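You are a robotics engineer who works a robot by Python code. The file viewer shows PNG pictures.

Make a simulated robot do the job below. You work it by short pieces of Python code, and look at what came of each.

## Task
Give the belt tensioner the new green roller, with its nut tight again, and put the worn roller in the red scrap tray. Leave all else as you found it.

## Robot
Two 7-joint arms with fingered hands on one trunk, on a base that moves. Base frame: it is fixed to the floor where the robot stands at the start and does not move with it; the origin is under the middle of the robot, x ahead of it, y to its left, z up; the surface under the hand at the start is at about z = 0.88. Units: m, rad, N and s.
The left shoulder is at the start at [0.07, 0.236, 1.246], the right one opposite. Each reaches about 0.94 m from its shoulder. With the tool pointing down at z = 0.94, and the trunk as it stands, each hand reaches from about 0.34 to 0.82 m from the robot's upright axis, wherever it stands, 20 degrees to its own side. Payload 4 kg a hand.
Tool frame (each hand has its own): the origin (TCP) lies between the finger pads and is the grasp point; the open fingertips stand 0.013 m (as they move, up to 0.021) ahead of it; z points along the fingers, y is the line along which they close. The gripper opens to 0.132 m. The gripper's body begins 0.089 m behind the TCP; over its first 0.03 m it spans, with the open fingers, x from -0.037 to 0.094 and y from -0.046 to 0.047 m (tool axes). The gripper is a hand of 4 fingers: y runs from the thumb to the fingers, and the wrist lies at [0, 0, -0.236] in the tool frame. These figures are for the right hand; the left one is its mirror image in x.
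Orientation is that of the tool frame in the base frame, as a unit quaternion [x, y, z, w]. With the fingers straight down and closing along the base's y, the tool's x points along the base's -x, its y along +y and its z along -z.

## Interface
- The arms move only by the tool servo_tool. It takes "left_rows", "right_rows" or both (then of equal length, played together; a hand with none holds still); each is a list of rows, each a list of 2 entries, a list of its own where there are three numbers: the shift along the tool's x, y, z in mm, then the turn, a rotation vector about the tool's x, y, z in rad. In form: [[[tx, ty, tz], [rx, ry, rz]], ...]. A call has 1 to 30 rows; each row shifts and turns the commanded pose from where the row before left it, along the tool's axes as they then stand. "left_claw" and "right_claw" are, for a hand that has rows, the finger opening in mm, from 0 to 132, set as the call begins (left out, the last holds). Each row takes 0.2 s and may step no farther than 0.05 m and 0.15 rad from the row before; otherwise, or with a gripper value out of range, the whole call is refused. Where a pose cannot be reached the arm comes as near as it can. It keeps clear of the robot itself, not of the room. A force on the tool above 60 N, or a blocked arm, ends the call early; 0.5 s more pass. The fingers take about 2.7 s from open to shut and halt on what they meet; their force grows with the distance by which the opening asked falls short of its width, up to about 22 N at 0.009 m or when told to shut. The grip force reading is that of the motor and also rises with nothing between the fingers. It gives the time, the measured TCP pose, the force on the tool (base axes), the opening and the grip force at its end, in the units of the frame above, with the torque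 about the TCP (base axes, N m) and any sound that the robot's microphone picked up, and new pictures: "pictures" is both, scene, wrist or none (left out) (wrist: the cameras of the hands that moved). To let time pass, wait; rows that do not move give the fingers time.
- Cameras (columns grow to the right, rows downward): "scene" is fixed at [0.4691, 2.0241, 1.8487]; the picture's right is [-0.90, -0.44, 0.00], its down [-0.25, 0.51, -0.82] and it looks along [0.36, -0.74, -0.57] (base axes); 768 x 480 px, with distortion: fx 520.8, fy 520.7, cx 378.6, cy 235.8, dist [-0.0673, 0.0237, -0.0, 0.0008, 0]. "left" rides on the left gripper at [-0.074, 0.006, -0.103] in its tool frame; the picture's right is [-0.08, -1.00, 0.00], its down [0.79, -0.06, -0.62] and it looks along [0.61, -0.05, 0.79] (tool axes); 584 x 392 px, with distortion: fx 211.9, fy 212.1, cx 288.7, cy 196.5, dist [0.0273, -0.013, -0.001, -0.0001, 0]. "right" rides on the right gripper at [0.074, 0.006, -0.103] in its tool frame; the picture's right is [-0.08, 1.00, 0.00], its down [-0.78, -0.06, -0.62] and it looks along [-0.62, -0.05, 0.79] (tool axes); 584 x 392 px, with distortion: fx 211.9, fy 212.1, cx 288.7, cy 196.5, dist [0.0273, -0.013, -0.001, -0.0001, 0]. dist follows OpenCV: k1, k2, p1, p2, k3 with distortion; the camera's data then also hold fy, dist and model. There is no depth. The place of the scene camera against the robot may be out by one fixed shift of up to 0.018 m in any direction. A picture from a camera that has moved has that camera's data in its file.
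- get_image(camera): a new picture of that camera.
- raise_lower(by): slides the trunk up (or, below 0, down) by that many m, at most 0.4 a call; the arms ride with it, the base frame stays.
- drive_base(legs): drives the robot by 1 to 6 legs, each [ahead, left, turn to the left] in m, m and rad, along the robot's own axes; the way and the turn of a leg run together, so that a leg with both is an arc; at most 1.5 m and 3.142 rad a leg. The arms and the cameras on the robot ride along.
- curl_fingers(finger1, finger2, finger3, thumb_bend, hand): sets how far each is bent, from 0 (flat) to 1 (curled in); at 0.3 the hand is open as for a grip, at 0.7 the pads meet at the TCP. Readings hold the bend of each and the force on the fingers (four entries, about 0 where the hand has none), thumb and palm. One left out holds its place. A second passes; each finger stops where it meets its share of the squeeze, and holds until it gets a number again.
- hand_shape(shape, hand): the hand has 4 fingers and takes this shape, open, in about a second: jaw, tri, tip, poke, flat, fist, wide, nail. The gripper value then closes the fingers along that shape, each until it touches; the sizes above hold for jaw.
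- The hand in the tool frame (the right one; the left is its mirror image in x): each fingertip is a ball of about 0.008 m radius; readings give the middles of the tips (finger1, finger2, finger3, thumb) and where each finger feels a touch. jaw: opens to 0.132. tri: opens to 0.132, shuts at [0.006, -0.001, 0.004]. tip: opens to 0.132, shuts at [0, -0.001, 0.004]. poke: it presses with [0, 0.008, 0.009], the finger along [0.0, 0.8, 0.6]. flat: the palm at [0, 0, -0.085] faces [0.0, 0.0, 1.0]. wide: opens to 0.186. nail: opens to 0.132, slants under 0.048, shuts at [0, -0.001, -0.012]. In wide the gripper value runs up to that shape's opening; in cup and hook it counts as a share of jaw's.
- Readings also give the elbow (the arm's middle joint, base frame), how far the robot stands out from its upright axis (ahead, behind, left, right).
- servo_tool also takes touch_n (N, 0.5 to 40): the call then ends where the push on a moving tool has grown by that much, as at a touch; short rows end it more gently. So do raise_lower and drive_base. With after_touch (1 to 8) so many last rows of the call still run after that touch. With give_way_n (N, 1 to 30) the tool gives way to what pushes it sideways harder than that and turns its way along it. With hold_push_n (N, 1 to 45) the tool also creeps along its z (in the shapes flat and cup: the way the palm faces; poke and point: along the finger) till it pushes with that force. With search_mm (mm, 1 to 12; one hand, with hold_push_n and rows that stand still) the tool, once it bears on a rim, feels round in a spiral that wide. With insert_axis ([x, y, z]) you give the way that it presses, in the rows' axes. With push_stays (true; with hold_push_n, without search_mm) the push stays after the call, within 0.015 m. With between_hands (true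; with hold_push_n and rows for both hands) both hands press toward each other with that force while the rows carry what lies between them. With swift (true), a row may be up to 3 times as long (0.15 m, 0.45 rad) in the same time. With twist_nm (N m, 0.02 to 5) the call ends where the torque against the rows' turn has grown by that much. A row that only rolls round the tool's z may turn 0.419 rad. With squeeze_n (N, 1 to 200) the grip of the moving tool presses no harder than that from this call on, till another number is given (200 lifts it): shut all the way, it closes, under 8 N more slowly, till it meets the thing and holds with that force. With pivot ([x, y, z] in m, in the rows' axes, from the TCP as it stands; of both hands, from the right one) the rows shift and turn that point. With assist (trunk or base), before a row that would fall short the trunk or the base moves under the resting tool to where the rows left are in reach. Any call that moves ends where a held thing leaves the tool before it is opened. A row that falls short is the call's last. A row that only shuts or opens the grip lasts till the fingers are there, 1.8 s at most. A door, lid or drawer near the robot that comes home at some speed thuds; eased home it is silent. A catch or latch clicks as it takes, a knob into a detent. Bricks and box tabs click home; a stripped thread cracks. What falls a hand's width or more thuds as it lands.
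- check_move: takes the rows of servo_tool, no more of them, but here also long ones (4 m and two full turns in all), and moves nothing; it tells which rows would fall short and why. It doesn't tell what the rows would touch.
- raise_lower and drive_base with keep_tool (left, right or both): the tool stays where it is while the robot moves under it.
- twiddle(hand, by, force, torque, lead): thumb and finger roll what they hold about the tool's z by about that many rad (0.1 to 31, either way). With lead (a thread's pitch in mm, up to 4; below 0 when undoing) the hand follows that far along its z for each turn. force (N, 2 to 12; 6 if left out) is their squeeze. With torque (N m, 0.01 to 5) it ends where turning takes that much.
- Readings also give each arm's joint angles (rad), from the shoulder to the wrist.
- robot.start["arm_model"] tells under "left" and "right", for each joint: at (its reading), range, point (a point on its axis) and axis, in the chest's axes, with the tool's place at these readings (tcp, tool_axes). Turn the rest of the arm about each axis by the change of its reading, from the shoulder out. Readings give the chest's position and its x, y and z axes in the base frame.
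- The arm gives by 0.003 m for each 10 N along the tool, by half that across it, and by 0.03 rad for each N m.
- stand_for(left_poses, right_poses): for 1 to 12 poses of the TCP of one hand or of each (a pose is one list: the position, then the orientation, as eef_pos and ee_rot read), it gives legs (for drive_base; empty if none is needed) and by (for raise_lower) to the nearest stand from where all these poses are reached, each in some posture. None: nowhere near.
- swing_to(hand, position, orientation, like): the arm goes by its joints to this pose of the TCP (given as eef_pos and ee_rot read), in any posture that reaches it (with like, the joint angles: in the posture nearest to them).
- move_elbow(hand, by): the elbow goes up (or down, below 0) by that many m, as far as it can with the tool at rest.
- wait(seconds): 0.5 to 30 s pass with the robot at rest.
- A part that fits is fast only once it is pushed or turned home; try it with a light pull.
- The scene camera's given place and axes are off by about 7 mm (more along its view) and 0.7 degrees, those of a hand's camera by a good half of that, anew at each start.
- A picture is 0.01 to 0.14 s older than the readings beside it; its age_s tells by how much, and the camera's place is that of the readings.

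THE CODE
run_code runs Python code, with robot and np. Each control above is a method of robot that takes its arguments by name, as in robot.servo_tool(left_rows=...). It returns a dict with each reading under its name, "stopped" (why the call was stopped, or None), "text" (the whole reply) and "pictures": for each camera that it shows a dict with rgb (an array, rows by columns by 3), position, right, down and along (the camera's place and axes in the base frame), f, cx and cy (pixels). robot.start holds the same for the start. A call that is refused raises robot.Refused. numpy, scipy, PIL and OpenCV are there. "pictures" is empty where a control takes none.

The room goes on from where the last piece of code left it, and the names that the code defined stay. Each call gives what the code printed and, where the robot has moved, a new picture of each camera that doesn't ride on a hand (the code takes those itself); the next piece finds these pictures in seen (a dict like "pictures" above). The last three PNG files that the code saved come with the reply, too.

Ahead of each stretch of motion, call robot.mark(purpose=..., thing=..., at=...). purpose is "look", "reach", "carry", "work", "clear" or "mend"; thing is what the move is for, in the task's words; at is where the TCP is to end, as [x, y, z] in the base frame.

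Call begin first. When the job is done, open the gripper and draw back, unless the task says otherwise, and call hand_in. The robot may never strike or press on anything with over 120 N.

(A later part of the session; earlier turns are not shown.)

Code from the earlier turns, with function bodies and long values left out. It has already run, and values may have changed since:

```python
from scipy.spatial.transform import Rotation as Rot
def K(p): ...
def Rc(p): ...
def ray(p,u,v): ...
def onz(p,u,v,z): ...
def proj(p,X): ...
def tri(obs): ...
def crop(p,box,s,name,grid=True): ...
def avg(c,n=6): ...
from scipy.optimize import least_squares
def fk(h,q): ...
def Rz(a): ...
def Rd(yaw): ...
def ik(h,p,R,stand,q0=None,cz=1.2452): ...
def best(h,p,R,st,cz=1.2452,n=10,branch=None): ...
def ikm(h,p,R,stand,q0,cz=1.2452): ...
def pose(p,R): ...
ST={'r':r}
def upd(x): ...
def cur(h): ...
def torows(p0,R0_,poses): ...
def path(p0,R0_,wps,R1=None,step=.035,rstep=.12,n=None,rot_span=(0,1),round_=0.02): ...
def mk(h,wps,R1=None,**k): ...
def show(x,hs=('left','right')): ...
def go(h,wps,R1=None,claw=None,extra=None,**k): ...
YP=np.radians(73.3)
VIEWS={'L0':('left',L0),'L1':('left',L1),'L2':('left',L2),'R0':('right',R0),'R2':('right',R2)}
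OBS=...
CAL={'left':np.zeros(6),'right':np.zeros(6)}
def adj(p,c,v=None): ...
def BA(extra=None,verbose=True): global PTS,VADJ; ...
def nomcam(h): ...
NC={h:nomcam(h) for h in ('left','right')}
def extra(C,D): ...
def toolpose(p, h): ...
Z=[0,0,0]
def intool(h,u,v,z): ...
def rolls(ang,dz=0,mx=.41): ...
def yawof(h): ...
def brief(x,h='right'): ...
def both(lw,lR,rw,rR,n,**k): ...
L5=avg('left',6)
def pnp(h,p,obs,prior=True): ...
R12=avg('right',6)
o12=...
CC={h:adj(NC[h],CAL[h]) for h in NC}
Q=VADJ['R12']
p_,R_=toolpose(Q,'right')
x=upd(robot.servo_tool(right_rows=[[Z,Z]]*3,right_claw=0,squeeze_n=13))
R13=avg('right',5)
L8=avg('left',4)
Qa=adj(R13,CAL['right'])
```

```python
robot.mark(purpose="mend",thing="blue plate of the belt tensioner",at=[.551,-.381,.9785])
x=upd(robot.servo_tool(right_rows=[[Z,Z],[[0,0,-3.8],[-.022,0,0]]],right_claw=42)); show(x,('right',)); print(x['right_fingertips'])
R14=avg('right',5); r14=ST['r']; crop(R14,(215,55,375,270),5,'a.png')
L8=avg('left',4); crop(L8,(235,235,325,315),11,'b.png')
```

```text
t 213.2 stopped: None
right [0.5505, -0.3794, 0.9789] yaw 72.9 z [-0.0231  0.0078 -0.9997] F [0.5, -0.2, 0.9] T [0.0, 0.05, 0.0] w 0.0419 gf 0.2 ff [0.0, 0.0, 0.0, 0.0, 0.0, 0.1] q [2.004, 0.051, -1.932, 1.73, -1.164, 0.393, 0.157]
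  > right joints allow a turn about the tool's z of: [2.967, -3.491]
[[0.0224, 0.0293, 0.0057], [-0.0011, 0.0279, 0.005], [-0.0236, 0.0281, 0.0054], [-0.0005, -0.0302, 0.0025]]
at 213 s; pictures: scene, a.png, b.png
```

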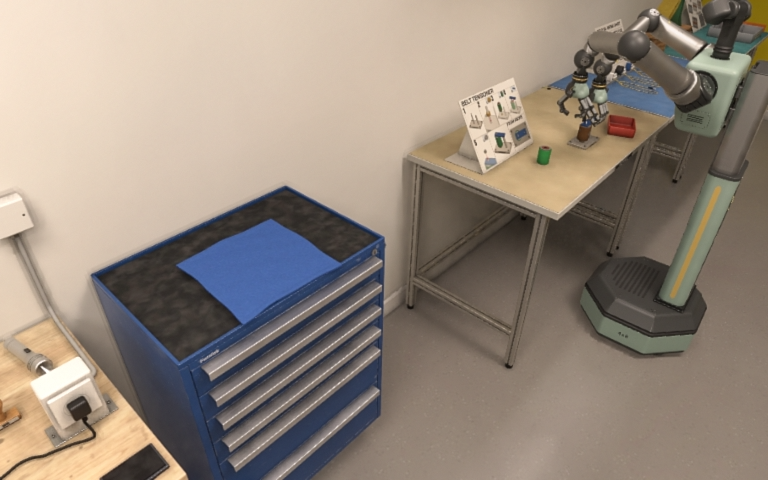

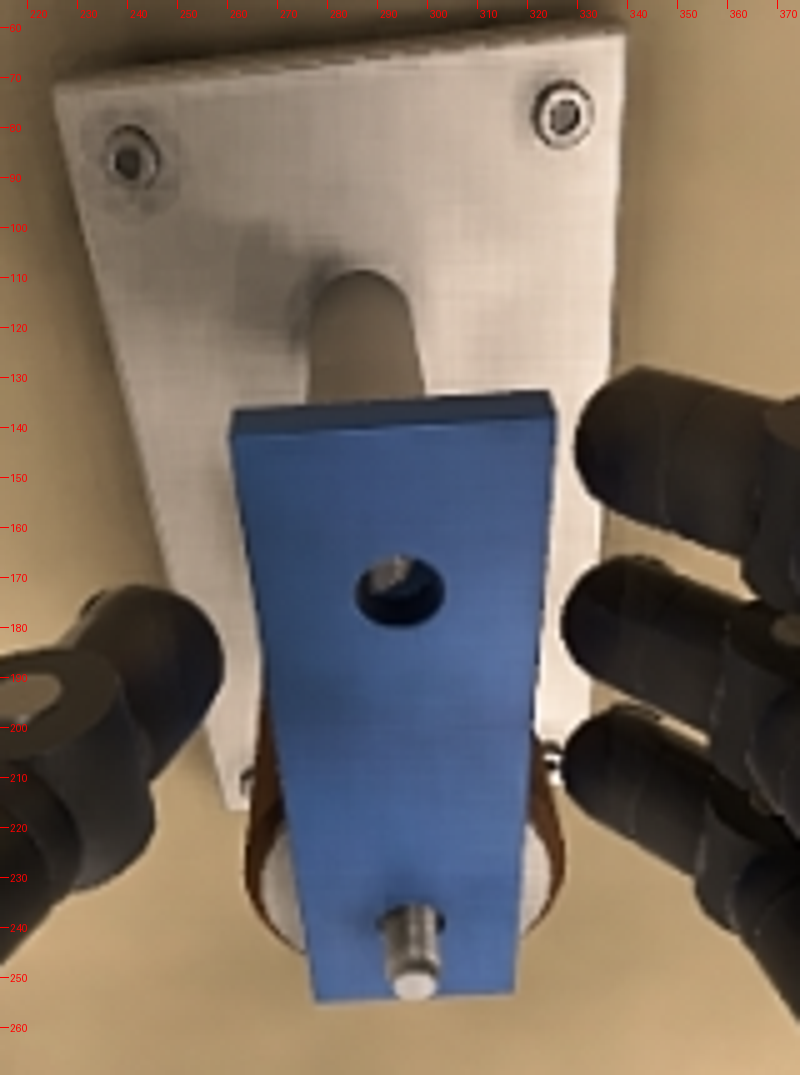

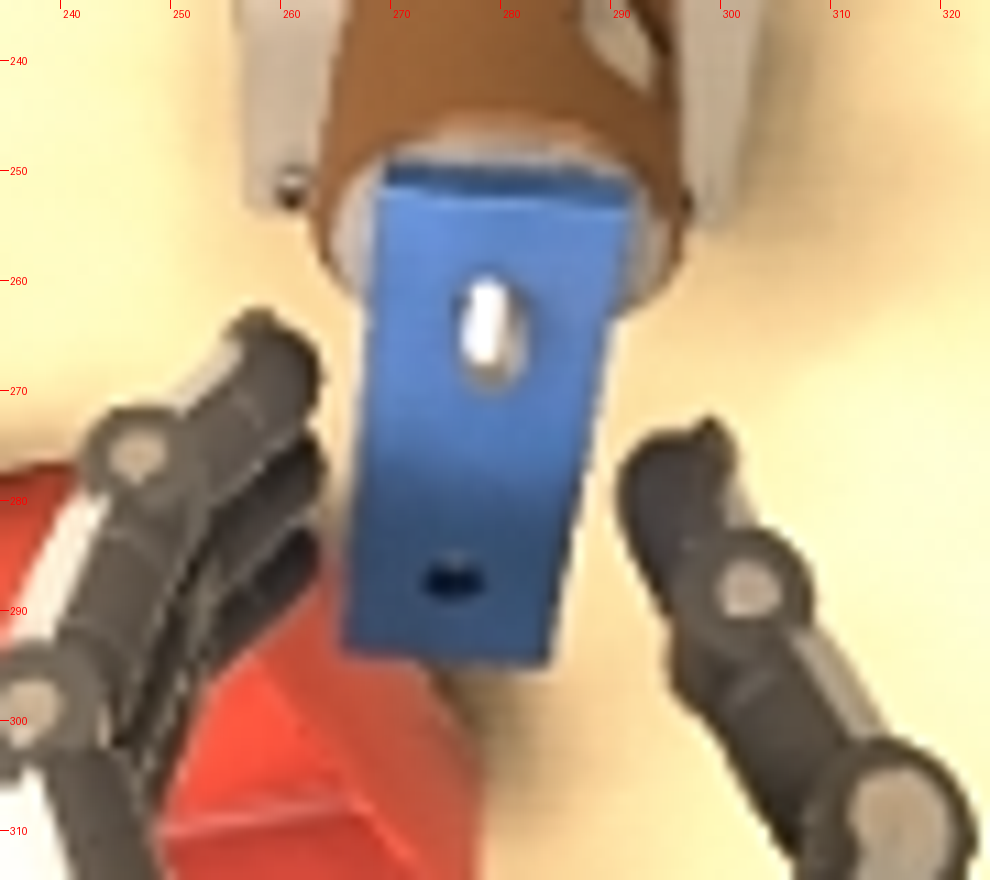

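```python
Q=pnp('right',R14,{'sNR':(325.3,77.6),'sFR':(238.6,86.4),'cNR':(337.6,61.2),'cFR':(223.3,72.6),'cFL':(257.7,216.7),'stud':(295.5,251.3)})
p_,R_=toolpose(Q,'right'); print(p_,R_[:,2])
# plate frame: origin hole1 top centre; x toward the pin end, y toward robot, z down (like the tool at yaw YP)
PM={'FL':(-.0202,-.016,0),'NL':(-.0202,.016,0),'FR':(.0798,-.016,0),'NR':(.0798,.016,0),'h1':(0,0,0),'h2':(.060,0,0)}
def fitplate(cam,obs,t0,R0_,w=None):
    ks=list(obs)
    def f(v):
        X=t0+v[:3]+np.array([PM[k] for k in ks])@(R0_@Rot.from_rotvec(v[3:]).as_matrix()).T
        return ((proj(cam,X)-np.array([obs[k] for k in ks]))/.3).ravel()
    s=least_squares(f,np.zeros(6),x_scale=1e-3); sd=np.sqrt(np.diag(np.linalg.inv(s.jac.T@s.jac)))
    print('fit res',np.abs(s.fun*.3).max(),'sd',sd); return t0+s.x[:3],R0_@Rot.from_rotvec(s.x[3:]).as_matrix()
t,Rp=fitplate(CC['right'],{'FR':(258.4,141.6),'NR':(323.8,137.6),'FL':(275.5,255.3),'NL':(315.7,253.2),'h2':(292.6,173)},np.array([-.049,0,.002]),np.eye(3))
print('in tool',t,Rot.from_matrix(Rp).as_rotvec(),'h2',t+Rp@PM['h2'])
print('world',p_+R_@t,p_+R_@(t+Rp@PM['h2']),Rot.from_matrix(Rd(YP).T@R_@Rp).as_rotvec())
# control: the seated plate in R12
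p2,R2_=toolpose(VADJ['R12'],'right')
t2,Rp2=fitplate(CC['right'],dict(FR=(264.7,114.3),NR=(312,110),FL=(280.8,220.3),NL=(314,218.2),h2=(290.7,140)),np.array([-.049,0,.045]),np.eye(3))
print('seated',p2+R2_@t2,p2+R2_@(t2+Rp2@PM['h2']),Rot.from_matrix(Rd(YP).T@R2_@Rp2).as_rotvec())
QL=adj(L8,CAL['left']); print({k:proj(QL,p_+R_@(t+Rp@PM[k]))[0] for k in PM},proj(QL,PTS['stud']),proj(QL,PTS['sNR']))
```

```text
pnp [-0.0012  0.0005 -0.0009  0.0005  0.0019  0.0025] res 0.7706321806329584
[ 0.5488 -0.3794  0.9789] [-0.0234  0.0065 -0.9997]
fit res 0.26146110631754027 sd [0.0003 0.0001 0.0003 0.0094 0.0044 0.0019]
in tool [-0.048  -0.0015  0.002 ] [0.0303 0.0746 0.0364] h2 [ 0.0118  0.0008 -0.0024]
world [ 0.5641 -0.3339  0.9768] [ 0.5448 -0.3905  0.9813] [0.006  0.0755 0.0372]
fit res 0.15496108507281292 sd [0.0004 0.0002 0.0006 0.0162 0.0091 0.0025]
seated [ 0.565  -0.3331  0.9748] [ 0.5479 -0.3906  0.9746] [ 0.0017 -0.0041 -0.0025]
{'FL': array([291.8836, 252.8691]), 'NL': array([268.8742, 250.9844]), 'FR': array([284.3765, 294.3476]), 'NR': array([264.915 , 292.9987]), 'h1': array([279.0952, 261.548 ]), 'h2': array([275.6666, 286.4636])} [[279.1121 268.1884]] [[261.8018 251.1424]]
at 213 s; pictures: none, as the robot has not moved
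```

```python
x=upd(robot.servo_tool(right_rows=[[[0,.2,-2.4],[-.008,.075,.034]],[Z,Z]]))
R15=avg('right',3)
x=upd(robot.servo_tool(right_rows=[[Z,Z]]*4,right_claw=0,squeeze_n=7.8)); show(x,('right',)); print(x['right_fingertips'])
R16=avg('right',5); r16=ST['r']; crop(R16,(215,55,375,280),5,'a.png')
L8=avg('left',4); crop(L8,(235,235,325,315),11,'b.png')
```

```text
t 215.4 stopped: None
right [0.5494, -0.3798, 0.981] yaw 71.3 z [-0.0489 -0.0621 -0.9969] F [0.3, 0.5, -0.7] T [0.0, 0.01, 0.03] w 0.0286 gf 7.6 ff [2.1, 2.9, 1.9, 0.0, 6.5, 0.1] q [2.018, -0.021, -1.946, 1.665, -1.222, 0.445, 0.169]
  > left_mean force: [-0.04, 0.1, 0.18]
  > right_mean force: [-0.34, 0.13, 0.15]
  > right_touch: [[0.0231, 0.0129, 0.0063], [0.0005, 0.0142, 0.0044], [-0.0232, 0.0143, 0.0051], [-0.0007, -0.0175, 0.0039]]
  > right joints allow a turn about the tool's z of: [2.793, -3.491]
[[0.0234, 0.0189, 0.0053], [-0.0003, 0.0201, 0.005], [-0.0233, 0.021, 0.0049], [-0.0004, -0.0257, 0.0047]]
at 215 s; pictures: scene, a.png, b.png
```

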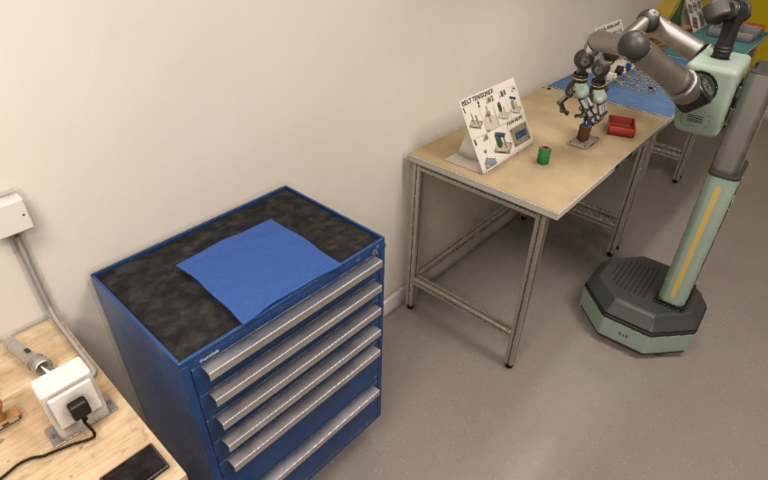

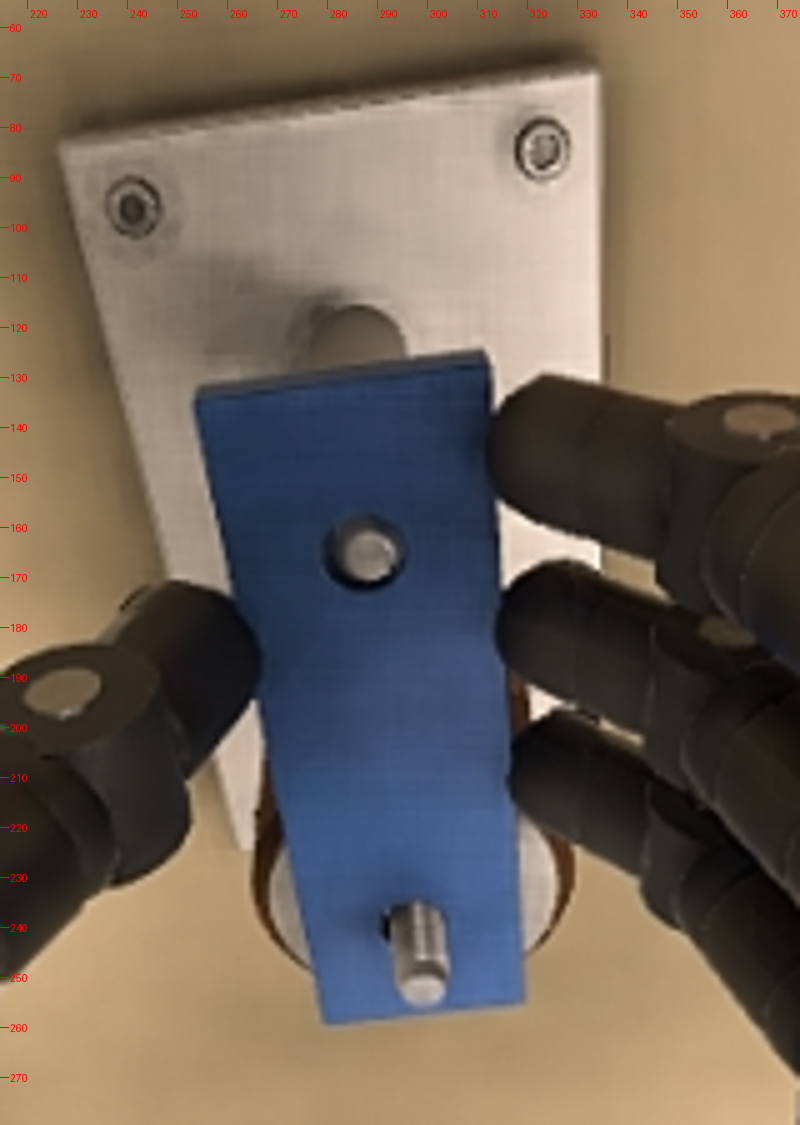

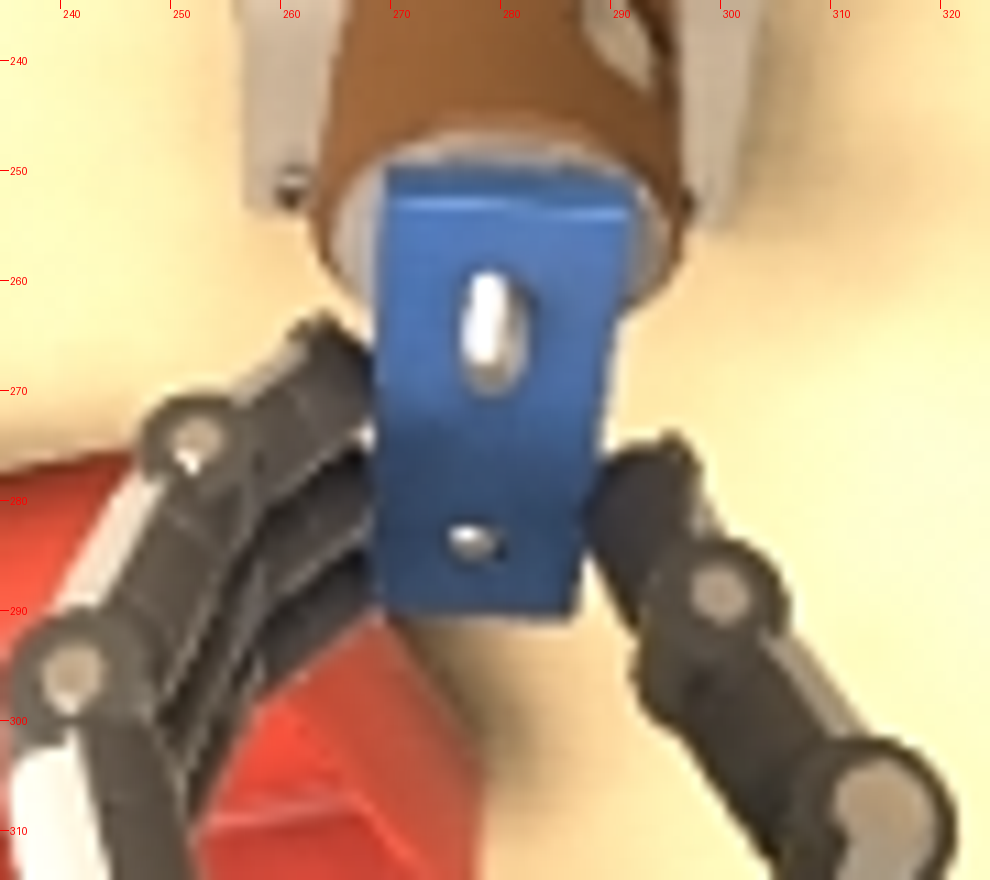

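```python
t,Rp=fitplate(CC['right'],{'FR':(253.2,134.8),'NR':(312.6,127.6),'FL':(279.2,259.4),'NL':(319.6,255),'h2':(287.5,165.2)},np.array([-.049,0,.002]),np.eye(3))
print('in tool',t,Rot.from_matrix(Rp).as_rotvec(),'h2',t+Rp@PM['h2'])
Q=pnp('right',R16,{'sNR':(323.1,84.6),'sFR':(241,96.2),'cNR':(334.5,68.6),'cFR':(226.4,83.7),'cFL':(262.5,224.7),'stud':(299.1,252.4)})
p_,R_=toolpose(Q,'right'); print(p_,R_[:,2]); print('world',p_+R_@t,p_+R_@(t+Rp@PM['h2']),Rot.from_matrix(Rd(YP).T@R_@Rp).as_rotvec())
for tp in r16['right_fingertips']: print(Rp.T@(np.array(tp)-t))
```

```text
fit res 0.22286280421423046 sd [0.0003 0.0001 0.0003 0.0119 0.006  0.0022]
in tool [-0.0481 -0.0001  0.0022] [ 0.0393 -0.0779 -0.0326] h2 [ 0.0116 -0.0021  0.0068]
pnp [-0.0008  0.0013 -0.0006  0.0009  0.0005  0.0011] res 0.3066524118413696
[ 0.5498 -0.3799  0.9809] [-0.0497 -0.0617 -0.9968]
world [ 0.5652 -0.3346  0.9752] [ 0.5477 -0.392   0.9749] [ 0.0109 -0.0037  0.0036]
[ 0.0709  0.0213 -0.0032]
[ 0.0472  0.0218 -0.0017]
[ 0.0242  0.0219 -0.    ]
[ 0.0486 -0.024  -0.0003]
at 215 s; pictures: none, as the robot has not moved
```

```python
x=upd(robot.servo_tool(right_rows=[[Z,Z],[[0,-.6,3.7],[.004,-.078,-.033]],[Z,Z]],right_claw=39))
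R15=avg('right',4); crop(R15,(215,55,375,280),5,'a.png'); show(x,('right',)); print(x['right_fingertips'])
```

```text
t 217.5 stopped: None
right [0.5502, -0.3792, 0.9772] yaw 73.1 z [-0.0227  0.0105 -0.9997] F [-0.7, 0.0, -0.5] T [0.02, 0.03, 0.0] w 0.0382 gf 0.1 ff [0.0, 0.0, 0.1, 0.1, 0.1, 0.1] q [1.998, 0.051, -1.932, 1.726, -1.166, 0.393, 0.152]
  > right joints allow a turn about the tool's z of: [2.967, -3.491]
[[0.0227, 0.0263, 0.0052], [0.0003, 0.0274, 0.0065], [-0.0232, 0.0272, 0.0052], [-0.0006, -0.0307, 0.0039]]
at 217 s; pictures: scene, a.png
```

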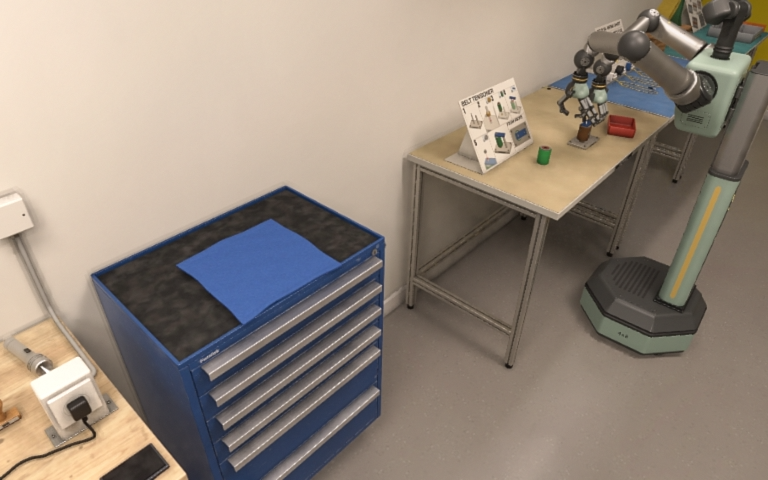

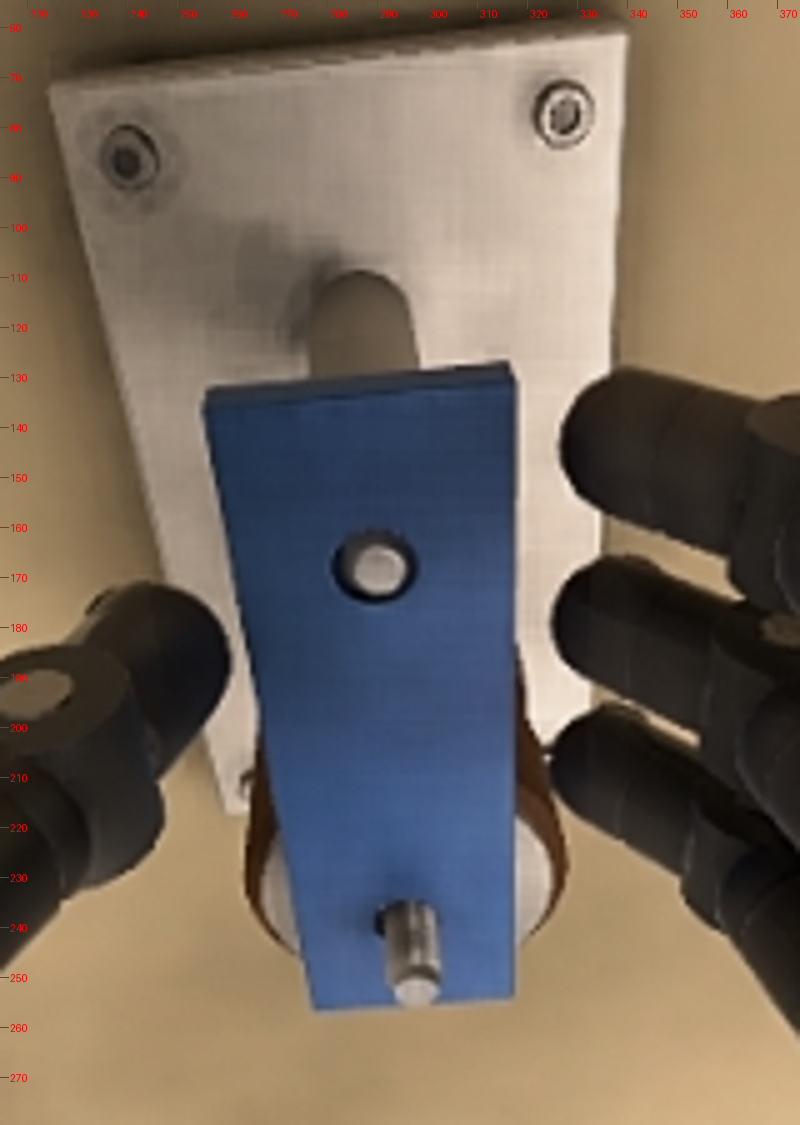

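```python
t,Rp=fitplate(CC['right'],{'FR':(255.1,136.2),'NR':(317.9,130.6),'FL':(277,256.5),'NL':(317.5,254.1),'h2':(289.4,167.9)},np.array([-.049,0,.002]),np.eye(3))
print('in tool',t,Rot.from_matrix(Rp).as_rotvec(),'h2',t+Rp@PM['h2'])
hs=[(Rp.T@(np.array(tp)-t))[2] for tp in [(.023,.022,.0053),(0,.022,.0053),(-.023,.022,.0053),(0,-.025,.0038)]]; print(hs)
if 0.0015<min(hs) and max(hs)<0.0042:
    x=upd(robot.servo_tool(right_rows=[[Z,Z]]*4,right_claw=0,squeeze_n=7.8)); show(x,('right',)); print(x['right_fingertips'])
    R16=avg('right',5); r16=ST['r']; crop(R16,(215,55,375,280),5,'a.png')
```

```text
fit res 0.24505010212922684 sd [0.0003 0.0001 0.0003 0.0106 0.0051 0.002 ]
in tool [-0.0473 -0.0009  0.0019] [0.0155 0.0009 0.0019] h2 [ 0.0127 -0.0008  0.0019]
[np.float64(0.0030993334404370524), np.float64(0.003079371871272068), np.float64(0.0030594103021070835), np.float64(0.002308642184644503)]
t 219.2 stopped: None
right [0.5503, -0.3797, 0.9771] yaw 73.1 z [-0.0227  0.0105 -0.9997] F [0.3, -0.3, -0.5] T [0.03, 0.04, 0.03] w 0.0275 gf 7.9 ff [2.5, 3.3, 2.6, 0.0, 8.4, 0.0] q [1.998, 0.051, -1.932, 1.726, -1.166, 0.393, 0.152]
  > left_mean force: [-0.12, 0.0, -0.01]
  > right_mean force: [-0.1, 0.21, -0.02]
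  > right_touch: [[0.0228, 0.0149, 0.0051], [-0.0005, 0.0151, 0.0045], [-0.0228, 0.015, 0.0043], [-0.0005, -0.0168, 0.0044]]
  > right joints allow a turn about the tool's z of: [2.967, -3.491]
[[0.023, 0.021, 0.004], [-0.0001, 0.0213, 0.0047], [-0.0234, 0.0206, 0.0048], [0.0009, -0.0248, 0.0042]]
at 219 s; pictures: scene, a.png
```

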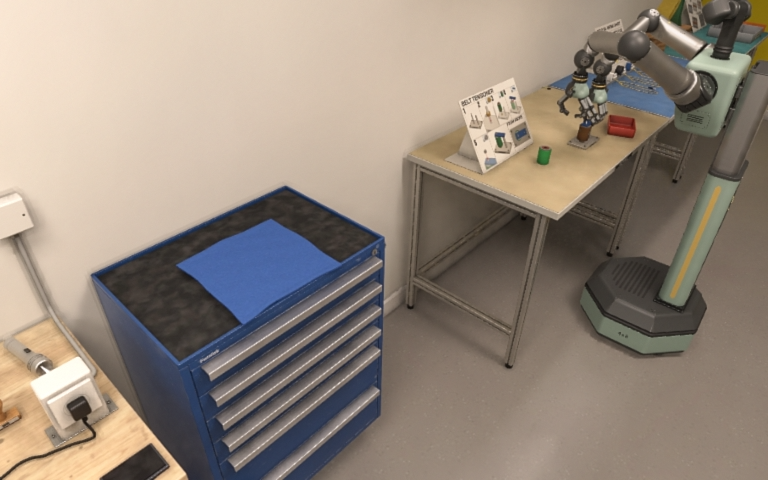

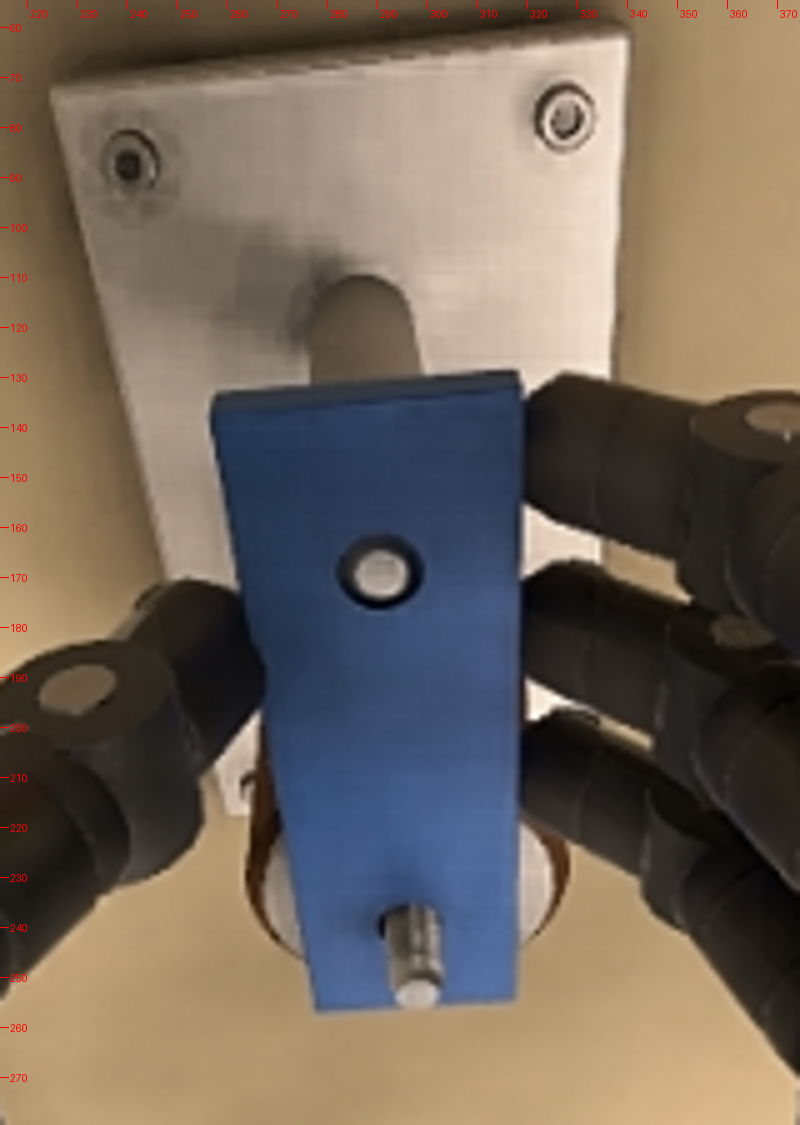

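```python
REFp,REFR=cur('right'); REFimg=R16
def wrows(h,ds):
    R=cur(h)[1]; return [[list(map(float,R.T@np.array(d,float))),Z] for d in ds]
robot.mark(purpose="carry",thing="blue plate of the belt tensioner",at=[.5503,-.3797,1.005])
x=upd(robot.servo_tool(right_rows=wrows('right',[[0,0,d] for d in (2,3,4,5,6,8)]))); show(x,('right',))
R17=avg('right',5); r17=ST['r']; crop(R17,(215,55,375,280),5,'a.png')
L8=avg('left',4); crop(L8,(225,215,335,325),9,'b.png')
```

```text
t 220.9 stopped: None
right [0.5479, -0.379, 1.0045] yaw 73.1 z [-0.0227  0.0105 -0.9997] F [-0.6, -0.2, -0.8] T [-0.05, 0.01, 0.04] w 0.0275 gf 7.9 ff [2.6, 3.3, 2.5, 0.0, 8.3, 0.0] q [2.044, 0.063, -1.897, 1.728, -1.197, 0.44, 0.147]
  > right_touch: [[0.0236, 0.0151, 0.0049], [0.0002, 0.0153, 0.0051], [-0.023, 0.0157, 0.0045], [-0.0002, -0.0165, 0.0037]]
  > right joints allow a turn about the tool's z of: [2.967, -3.491]
at 221 s; pictures: scene, a.png, b.png
```

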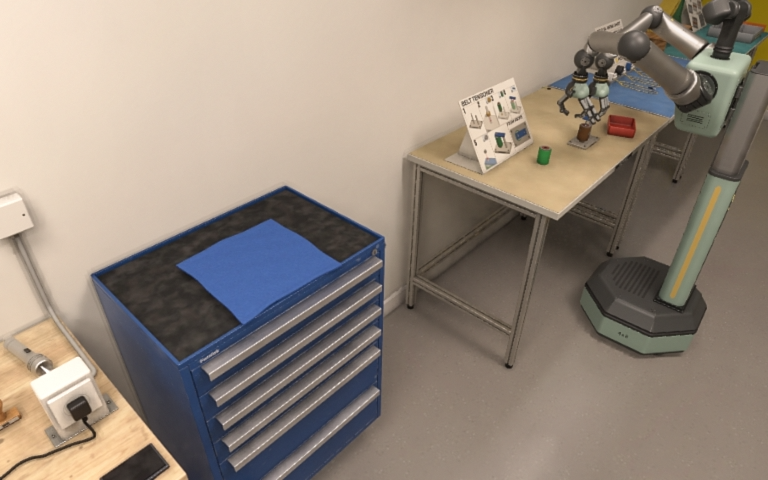

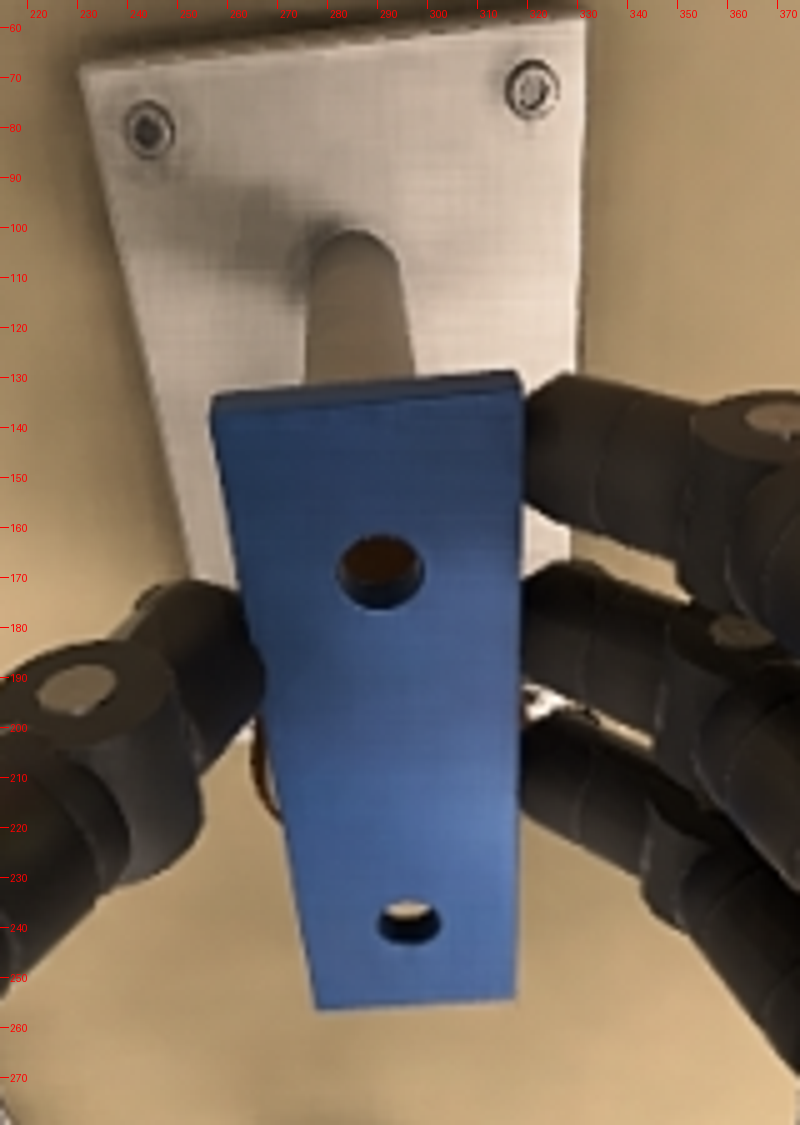

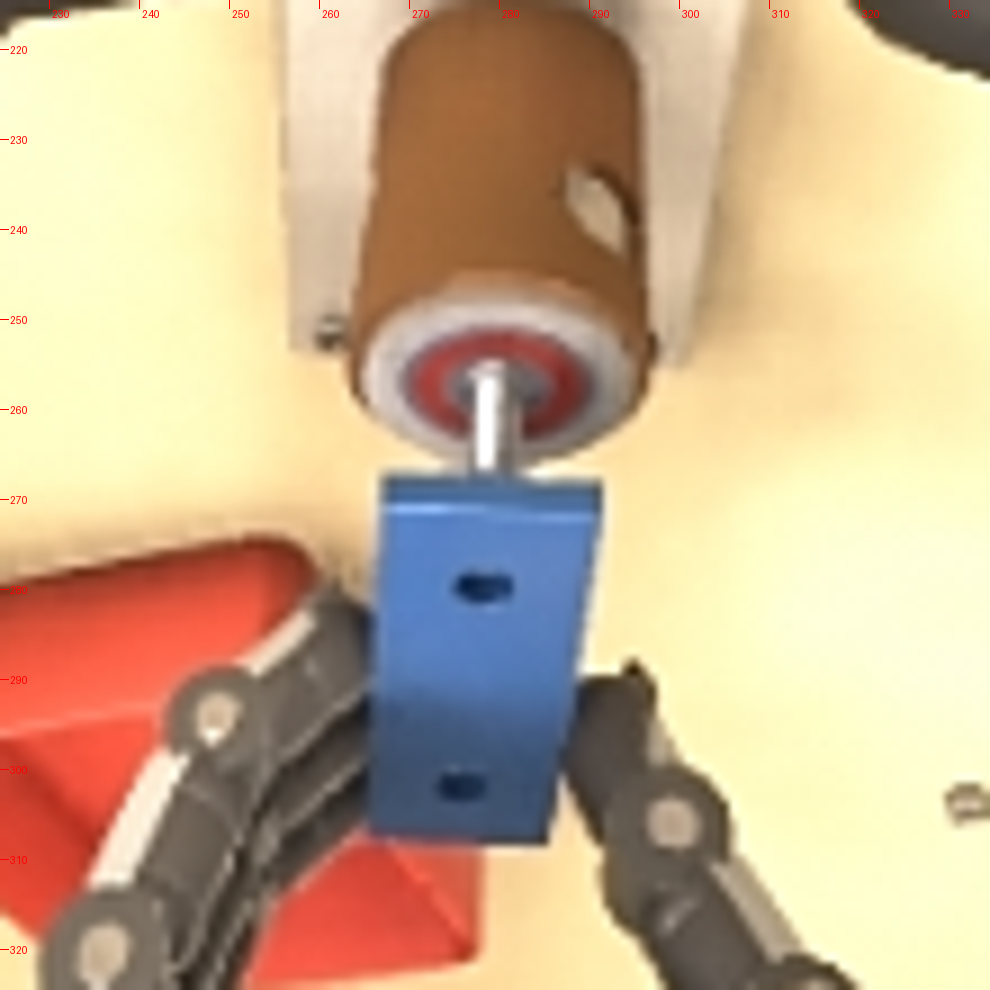

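```python
QR0=VADJ['R0'];QL5=VADJ['L5'];QL1=VADJ['L1'];QR2=VADJ['R2']
print('rim far-left',tri([(QR0,775/2.5,353/2.5),(QL5,617/2.5,604/2.5),(QL1,826/2.5,383/2.5)]))
print('rim far-right',tri([(QR0,505/2.5,400/2.5),(QL5,706/2.5,740/2.5),(QL1,1093/2.5,322/2.5)]))
print('rim near-left',tri([(QR0,742/2.5,80/2.5),(QL5,440/2.5,645/2.5),(QL1,846/2.5,513/2.5)]))
print('rim near-right',tri([(QR0,390/2.5,157/2.5),(QL5,567/2.5,761/2.5)]))
SX=np.array([.5646,-.3336,0])
robot.mark(purpose="reach",thing="worn roller",at=[.5646,-.3336,1.02])
x=upd(robot.hand_shape(shape='jaw',hand='left'))
PARK=np.array([.60,-.78,1.0])
lr,rr=both([[SX[0],SX[1],1.06],[SX[0],SX[1],1.02]],Rd(YP),[[.555,-.42,1.03],PARK],cur('right')[1],13)
print(robot.check_move(left_rows=lr,right_rows=rr)['text'])
x=upd(robot.servo_tool(left_rows=lr,right_rows=rr,left_claw=72)); show(x)
L9=avg('left',5); crop(L9,(0,0,584,392),2.5,'l.png'); crop(L9,(225,20,375,220),5,'a.png')
crop(avg('right',2),(215,110,375,280),4,'b.png')
```

```text
rim far-left (array([ 0.4662, -0.5005,  0.9244]), [0.0010402621364125272, 0.0007469854544748212, 0.0007292855803471938])
rim far-right (array([ 0.4805, -0.6513,  0.9253]), [0.0013074754883416362, 0.0007884549965979141, 0.0019487353413719984])
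rim near-left (array([ 0.3541, -0.5118,  0.9241]), [0.0025358571729565114, 0.002557989389840847, 0.0009250345563712957])
rim near-right (array([ 0.3682, -0.6642,  0.9208]), [0.002970596594694224, 0.0029705965946939437])
every row is in reach
left fingertips at the last pose, as now bent (base frame): [[0.5, -0.289, 1.014], [0.496, -0.312, 1.013], [0.486, -0.333, 1.014], [0.634, -0.353, 1.015]]
right fingertips at the last pose, as now bent (base frame): [[0.575, -0.797, 0.996], [0.581, -0.775, 0.996], [0.588, -0.753, 0.996], [0.624, -0.788, 0.996]]
t 225.6 stopped: None
left [0.5637, -0.3311, 1.0187] yaw 73.3 z [-0.0012  0.0016 -1.    ] F [0.0, 0.2, -0.6] T [0.0, -0.02, 0.0] w 0.0719 gf 0.1 ff [0.1, 0.0, 0.1, 0.1, 0.0, 0.1] q [2.196, 0.408, -2.061, 2.016, -1.129, 0.417, -0.058]
right [0.6018, -0.7811, 1.0001] yaw 73.1 z [-0.0227  0.0105 -0.9997] F [-0.5, 0.2, -0.9] T [-0.01, -0.02, 0.02] w 0.0275 gf 7.7 ff [2.6, 2.8, 2.4, 0.0, 7.8, 0.0] q [2.115, 0.602, -2.351, 1.393, -1.22, 0.527, -0.819]
  > right_touch: [[0.0234, 0.0145, 0.0048], [0.0001, 0.0143, 0.0046], [-0.0229, 0.0146, 0.0056], [-0.0003, -0.0173, 0.0044]]
  > left joints allow a turn about the tool's z of: [3.142, -3.142]
  > right joints allow a turn about the tool's z of: [3.84, -2.269]
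at 226 s; pictures: scene, l.png, a.png, b.png
```

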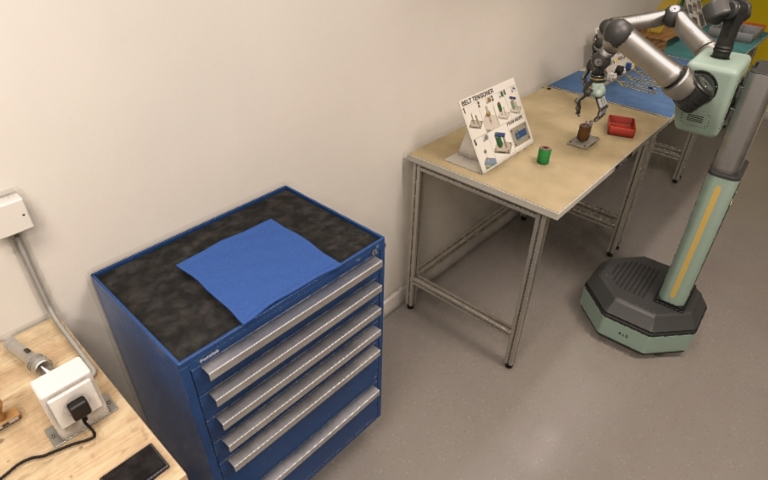

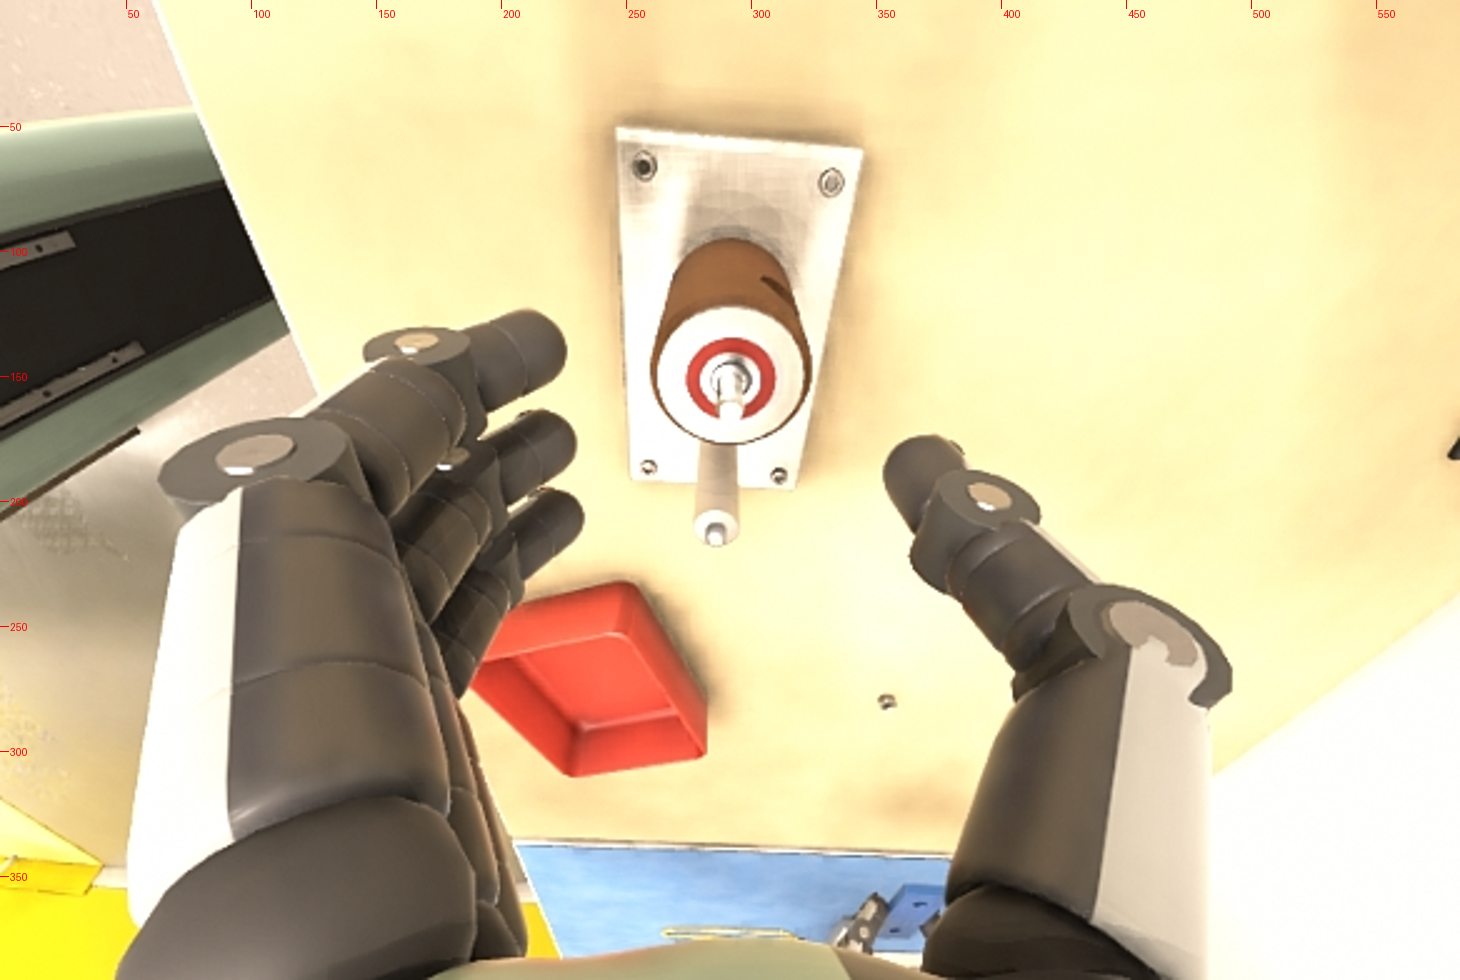

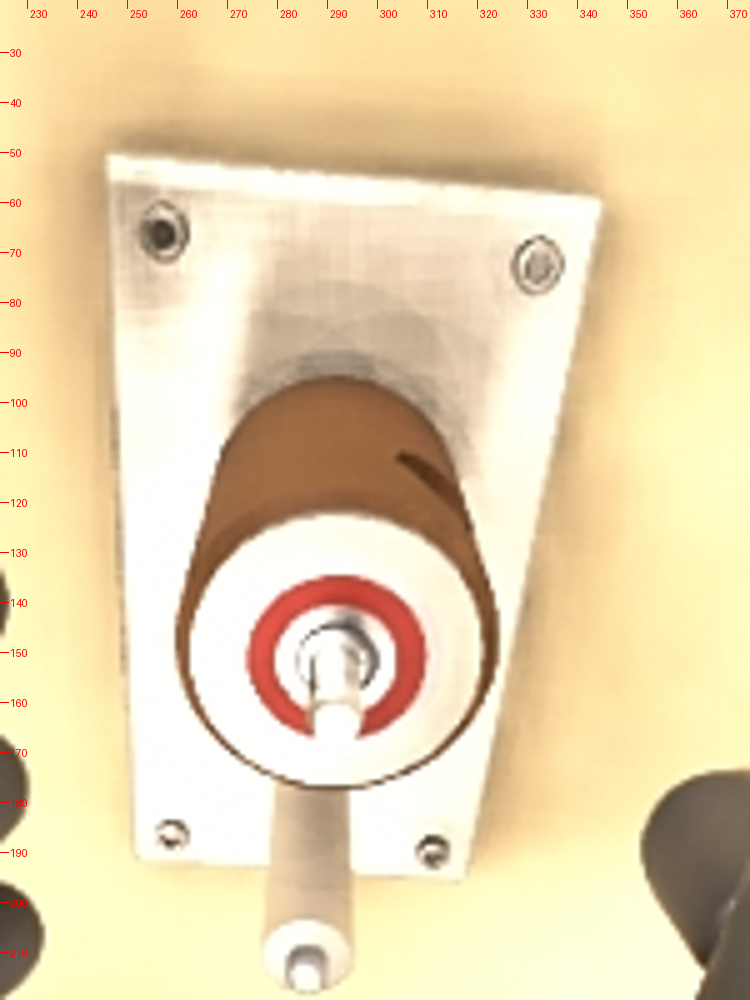

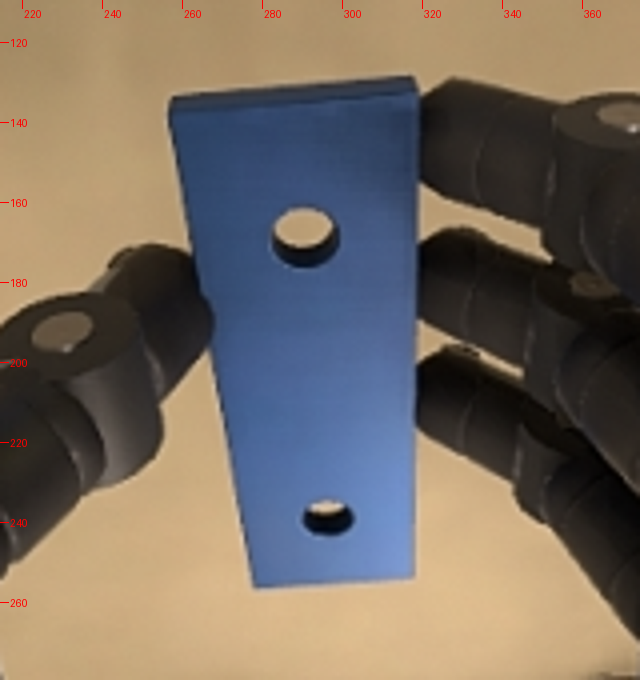

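```python
Q=pnp('left',L9,{'sNL':(257.3,66),'sFL':(332.1,72.6),'sNR':(259,186.3),'sFR':(311.2,189.8),'cNR':(251.8,191.2),'cFR':(317.4,195.2)})
p_,R_=toolpose(Q,'left'); print(p_,R_[:,2])
for z in (.965,.967,.969): X=onz(Q,291.9,151.1,z); print(z,X,R_.T@(X-p_), np.linalg.norm(onz(Q,259.6,148,z-.001)-onz(Q,324.4,148,z-.001)))
tgt=np.array([SX[0],SX[1],.954])
rows=torows(p_,R_,path(p_,R_,[[SX[0],SX[1],.995],tgt],Rd(YP),n=5))
robot.mark(purpose="reach",thing="worn roller",at=list(map(float,tgt)))
x=upd(robot.servo_tool(left_rows=rows,left_claw=62))
x=upd(robot.servo_tool(left_rows=[[Z,Z]]*3,left_claw=0,squeeze_n=10)); show(x,('left',)); print(x['left_fingertips'])
L10=avg('left',4); l10=ST['r']; crop(L10,(195,60,395,260),5,'a.png')
```

```text
pnp [ 0.      0.0003  0.0001  0.0002 -0.0001  0.0008] res 0.3363800482103727
[ 0.565  -0.3321  1.0182] [-0.002   0.0018 -1.    ]
0.965 [ 0.5648 -0.3351  0.965 ] [ 0.003  -0.0009  0.0532] 0.050259779948621255
0.967 [ 0.565  -0.3341  0.967 ] [ 0.002  -0.0008  0.0512] 0.04960239472491325
0.969 [ 0.5652 -0.3331  0.969 ] [ 0.001  -0.0007  0.0492] 0.04894500950120537
t 229.1 stopped: None
left [0.5658, -0.3359, 0.9556] yaw 73.3 z [ 0.0024 -0.0032 -1.    ] F [-0.9, -0.2, -0.5] T [-0.03, 0.06, -0.01] w 0.0392 gf 6.8 ff [1.3, 0.7, 1.1, 0.0, 2.1, 0.0] q [2.08, 0.377, -2.126, 2.007, -1.056, 0.279, -0.045]
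  > left_mean force: [-0.56, 0.1, -0.04]
  > left_touch: [[-0.0198, 0.0179, 0.0047], [0.0024, 0.0259, 0.005], [0.0175, 0.0156, 0.0048], [-0.0011, -0.0232, 0.0033]]
  > right_mean force: [-0.2, -0.02, -0.74]
  > right_touch: [[0.0233, 0.0155, 0.0049], [0.0006, 0.0145, 0.005], [-0.0226, 0.0146, 0.005], [0.0001, -0.017, 0.0036]]
  > left joints allow a turn about the tool's z of: [3.142, -3.142]
[[-0.023, 0.0245, 0.0046], [-0.0009, 0.033, 0.005], [0.0236, 0.0193, 0.0046], [0.0, -0.031, 0.0027]]
at 229 s; pictures: scene, a.png
```

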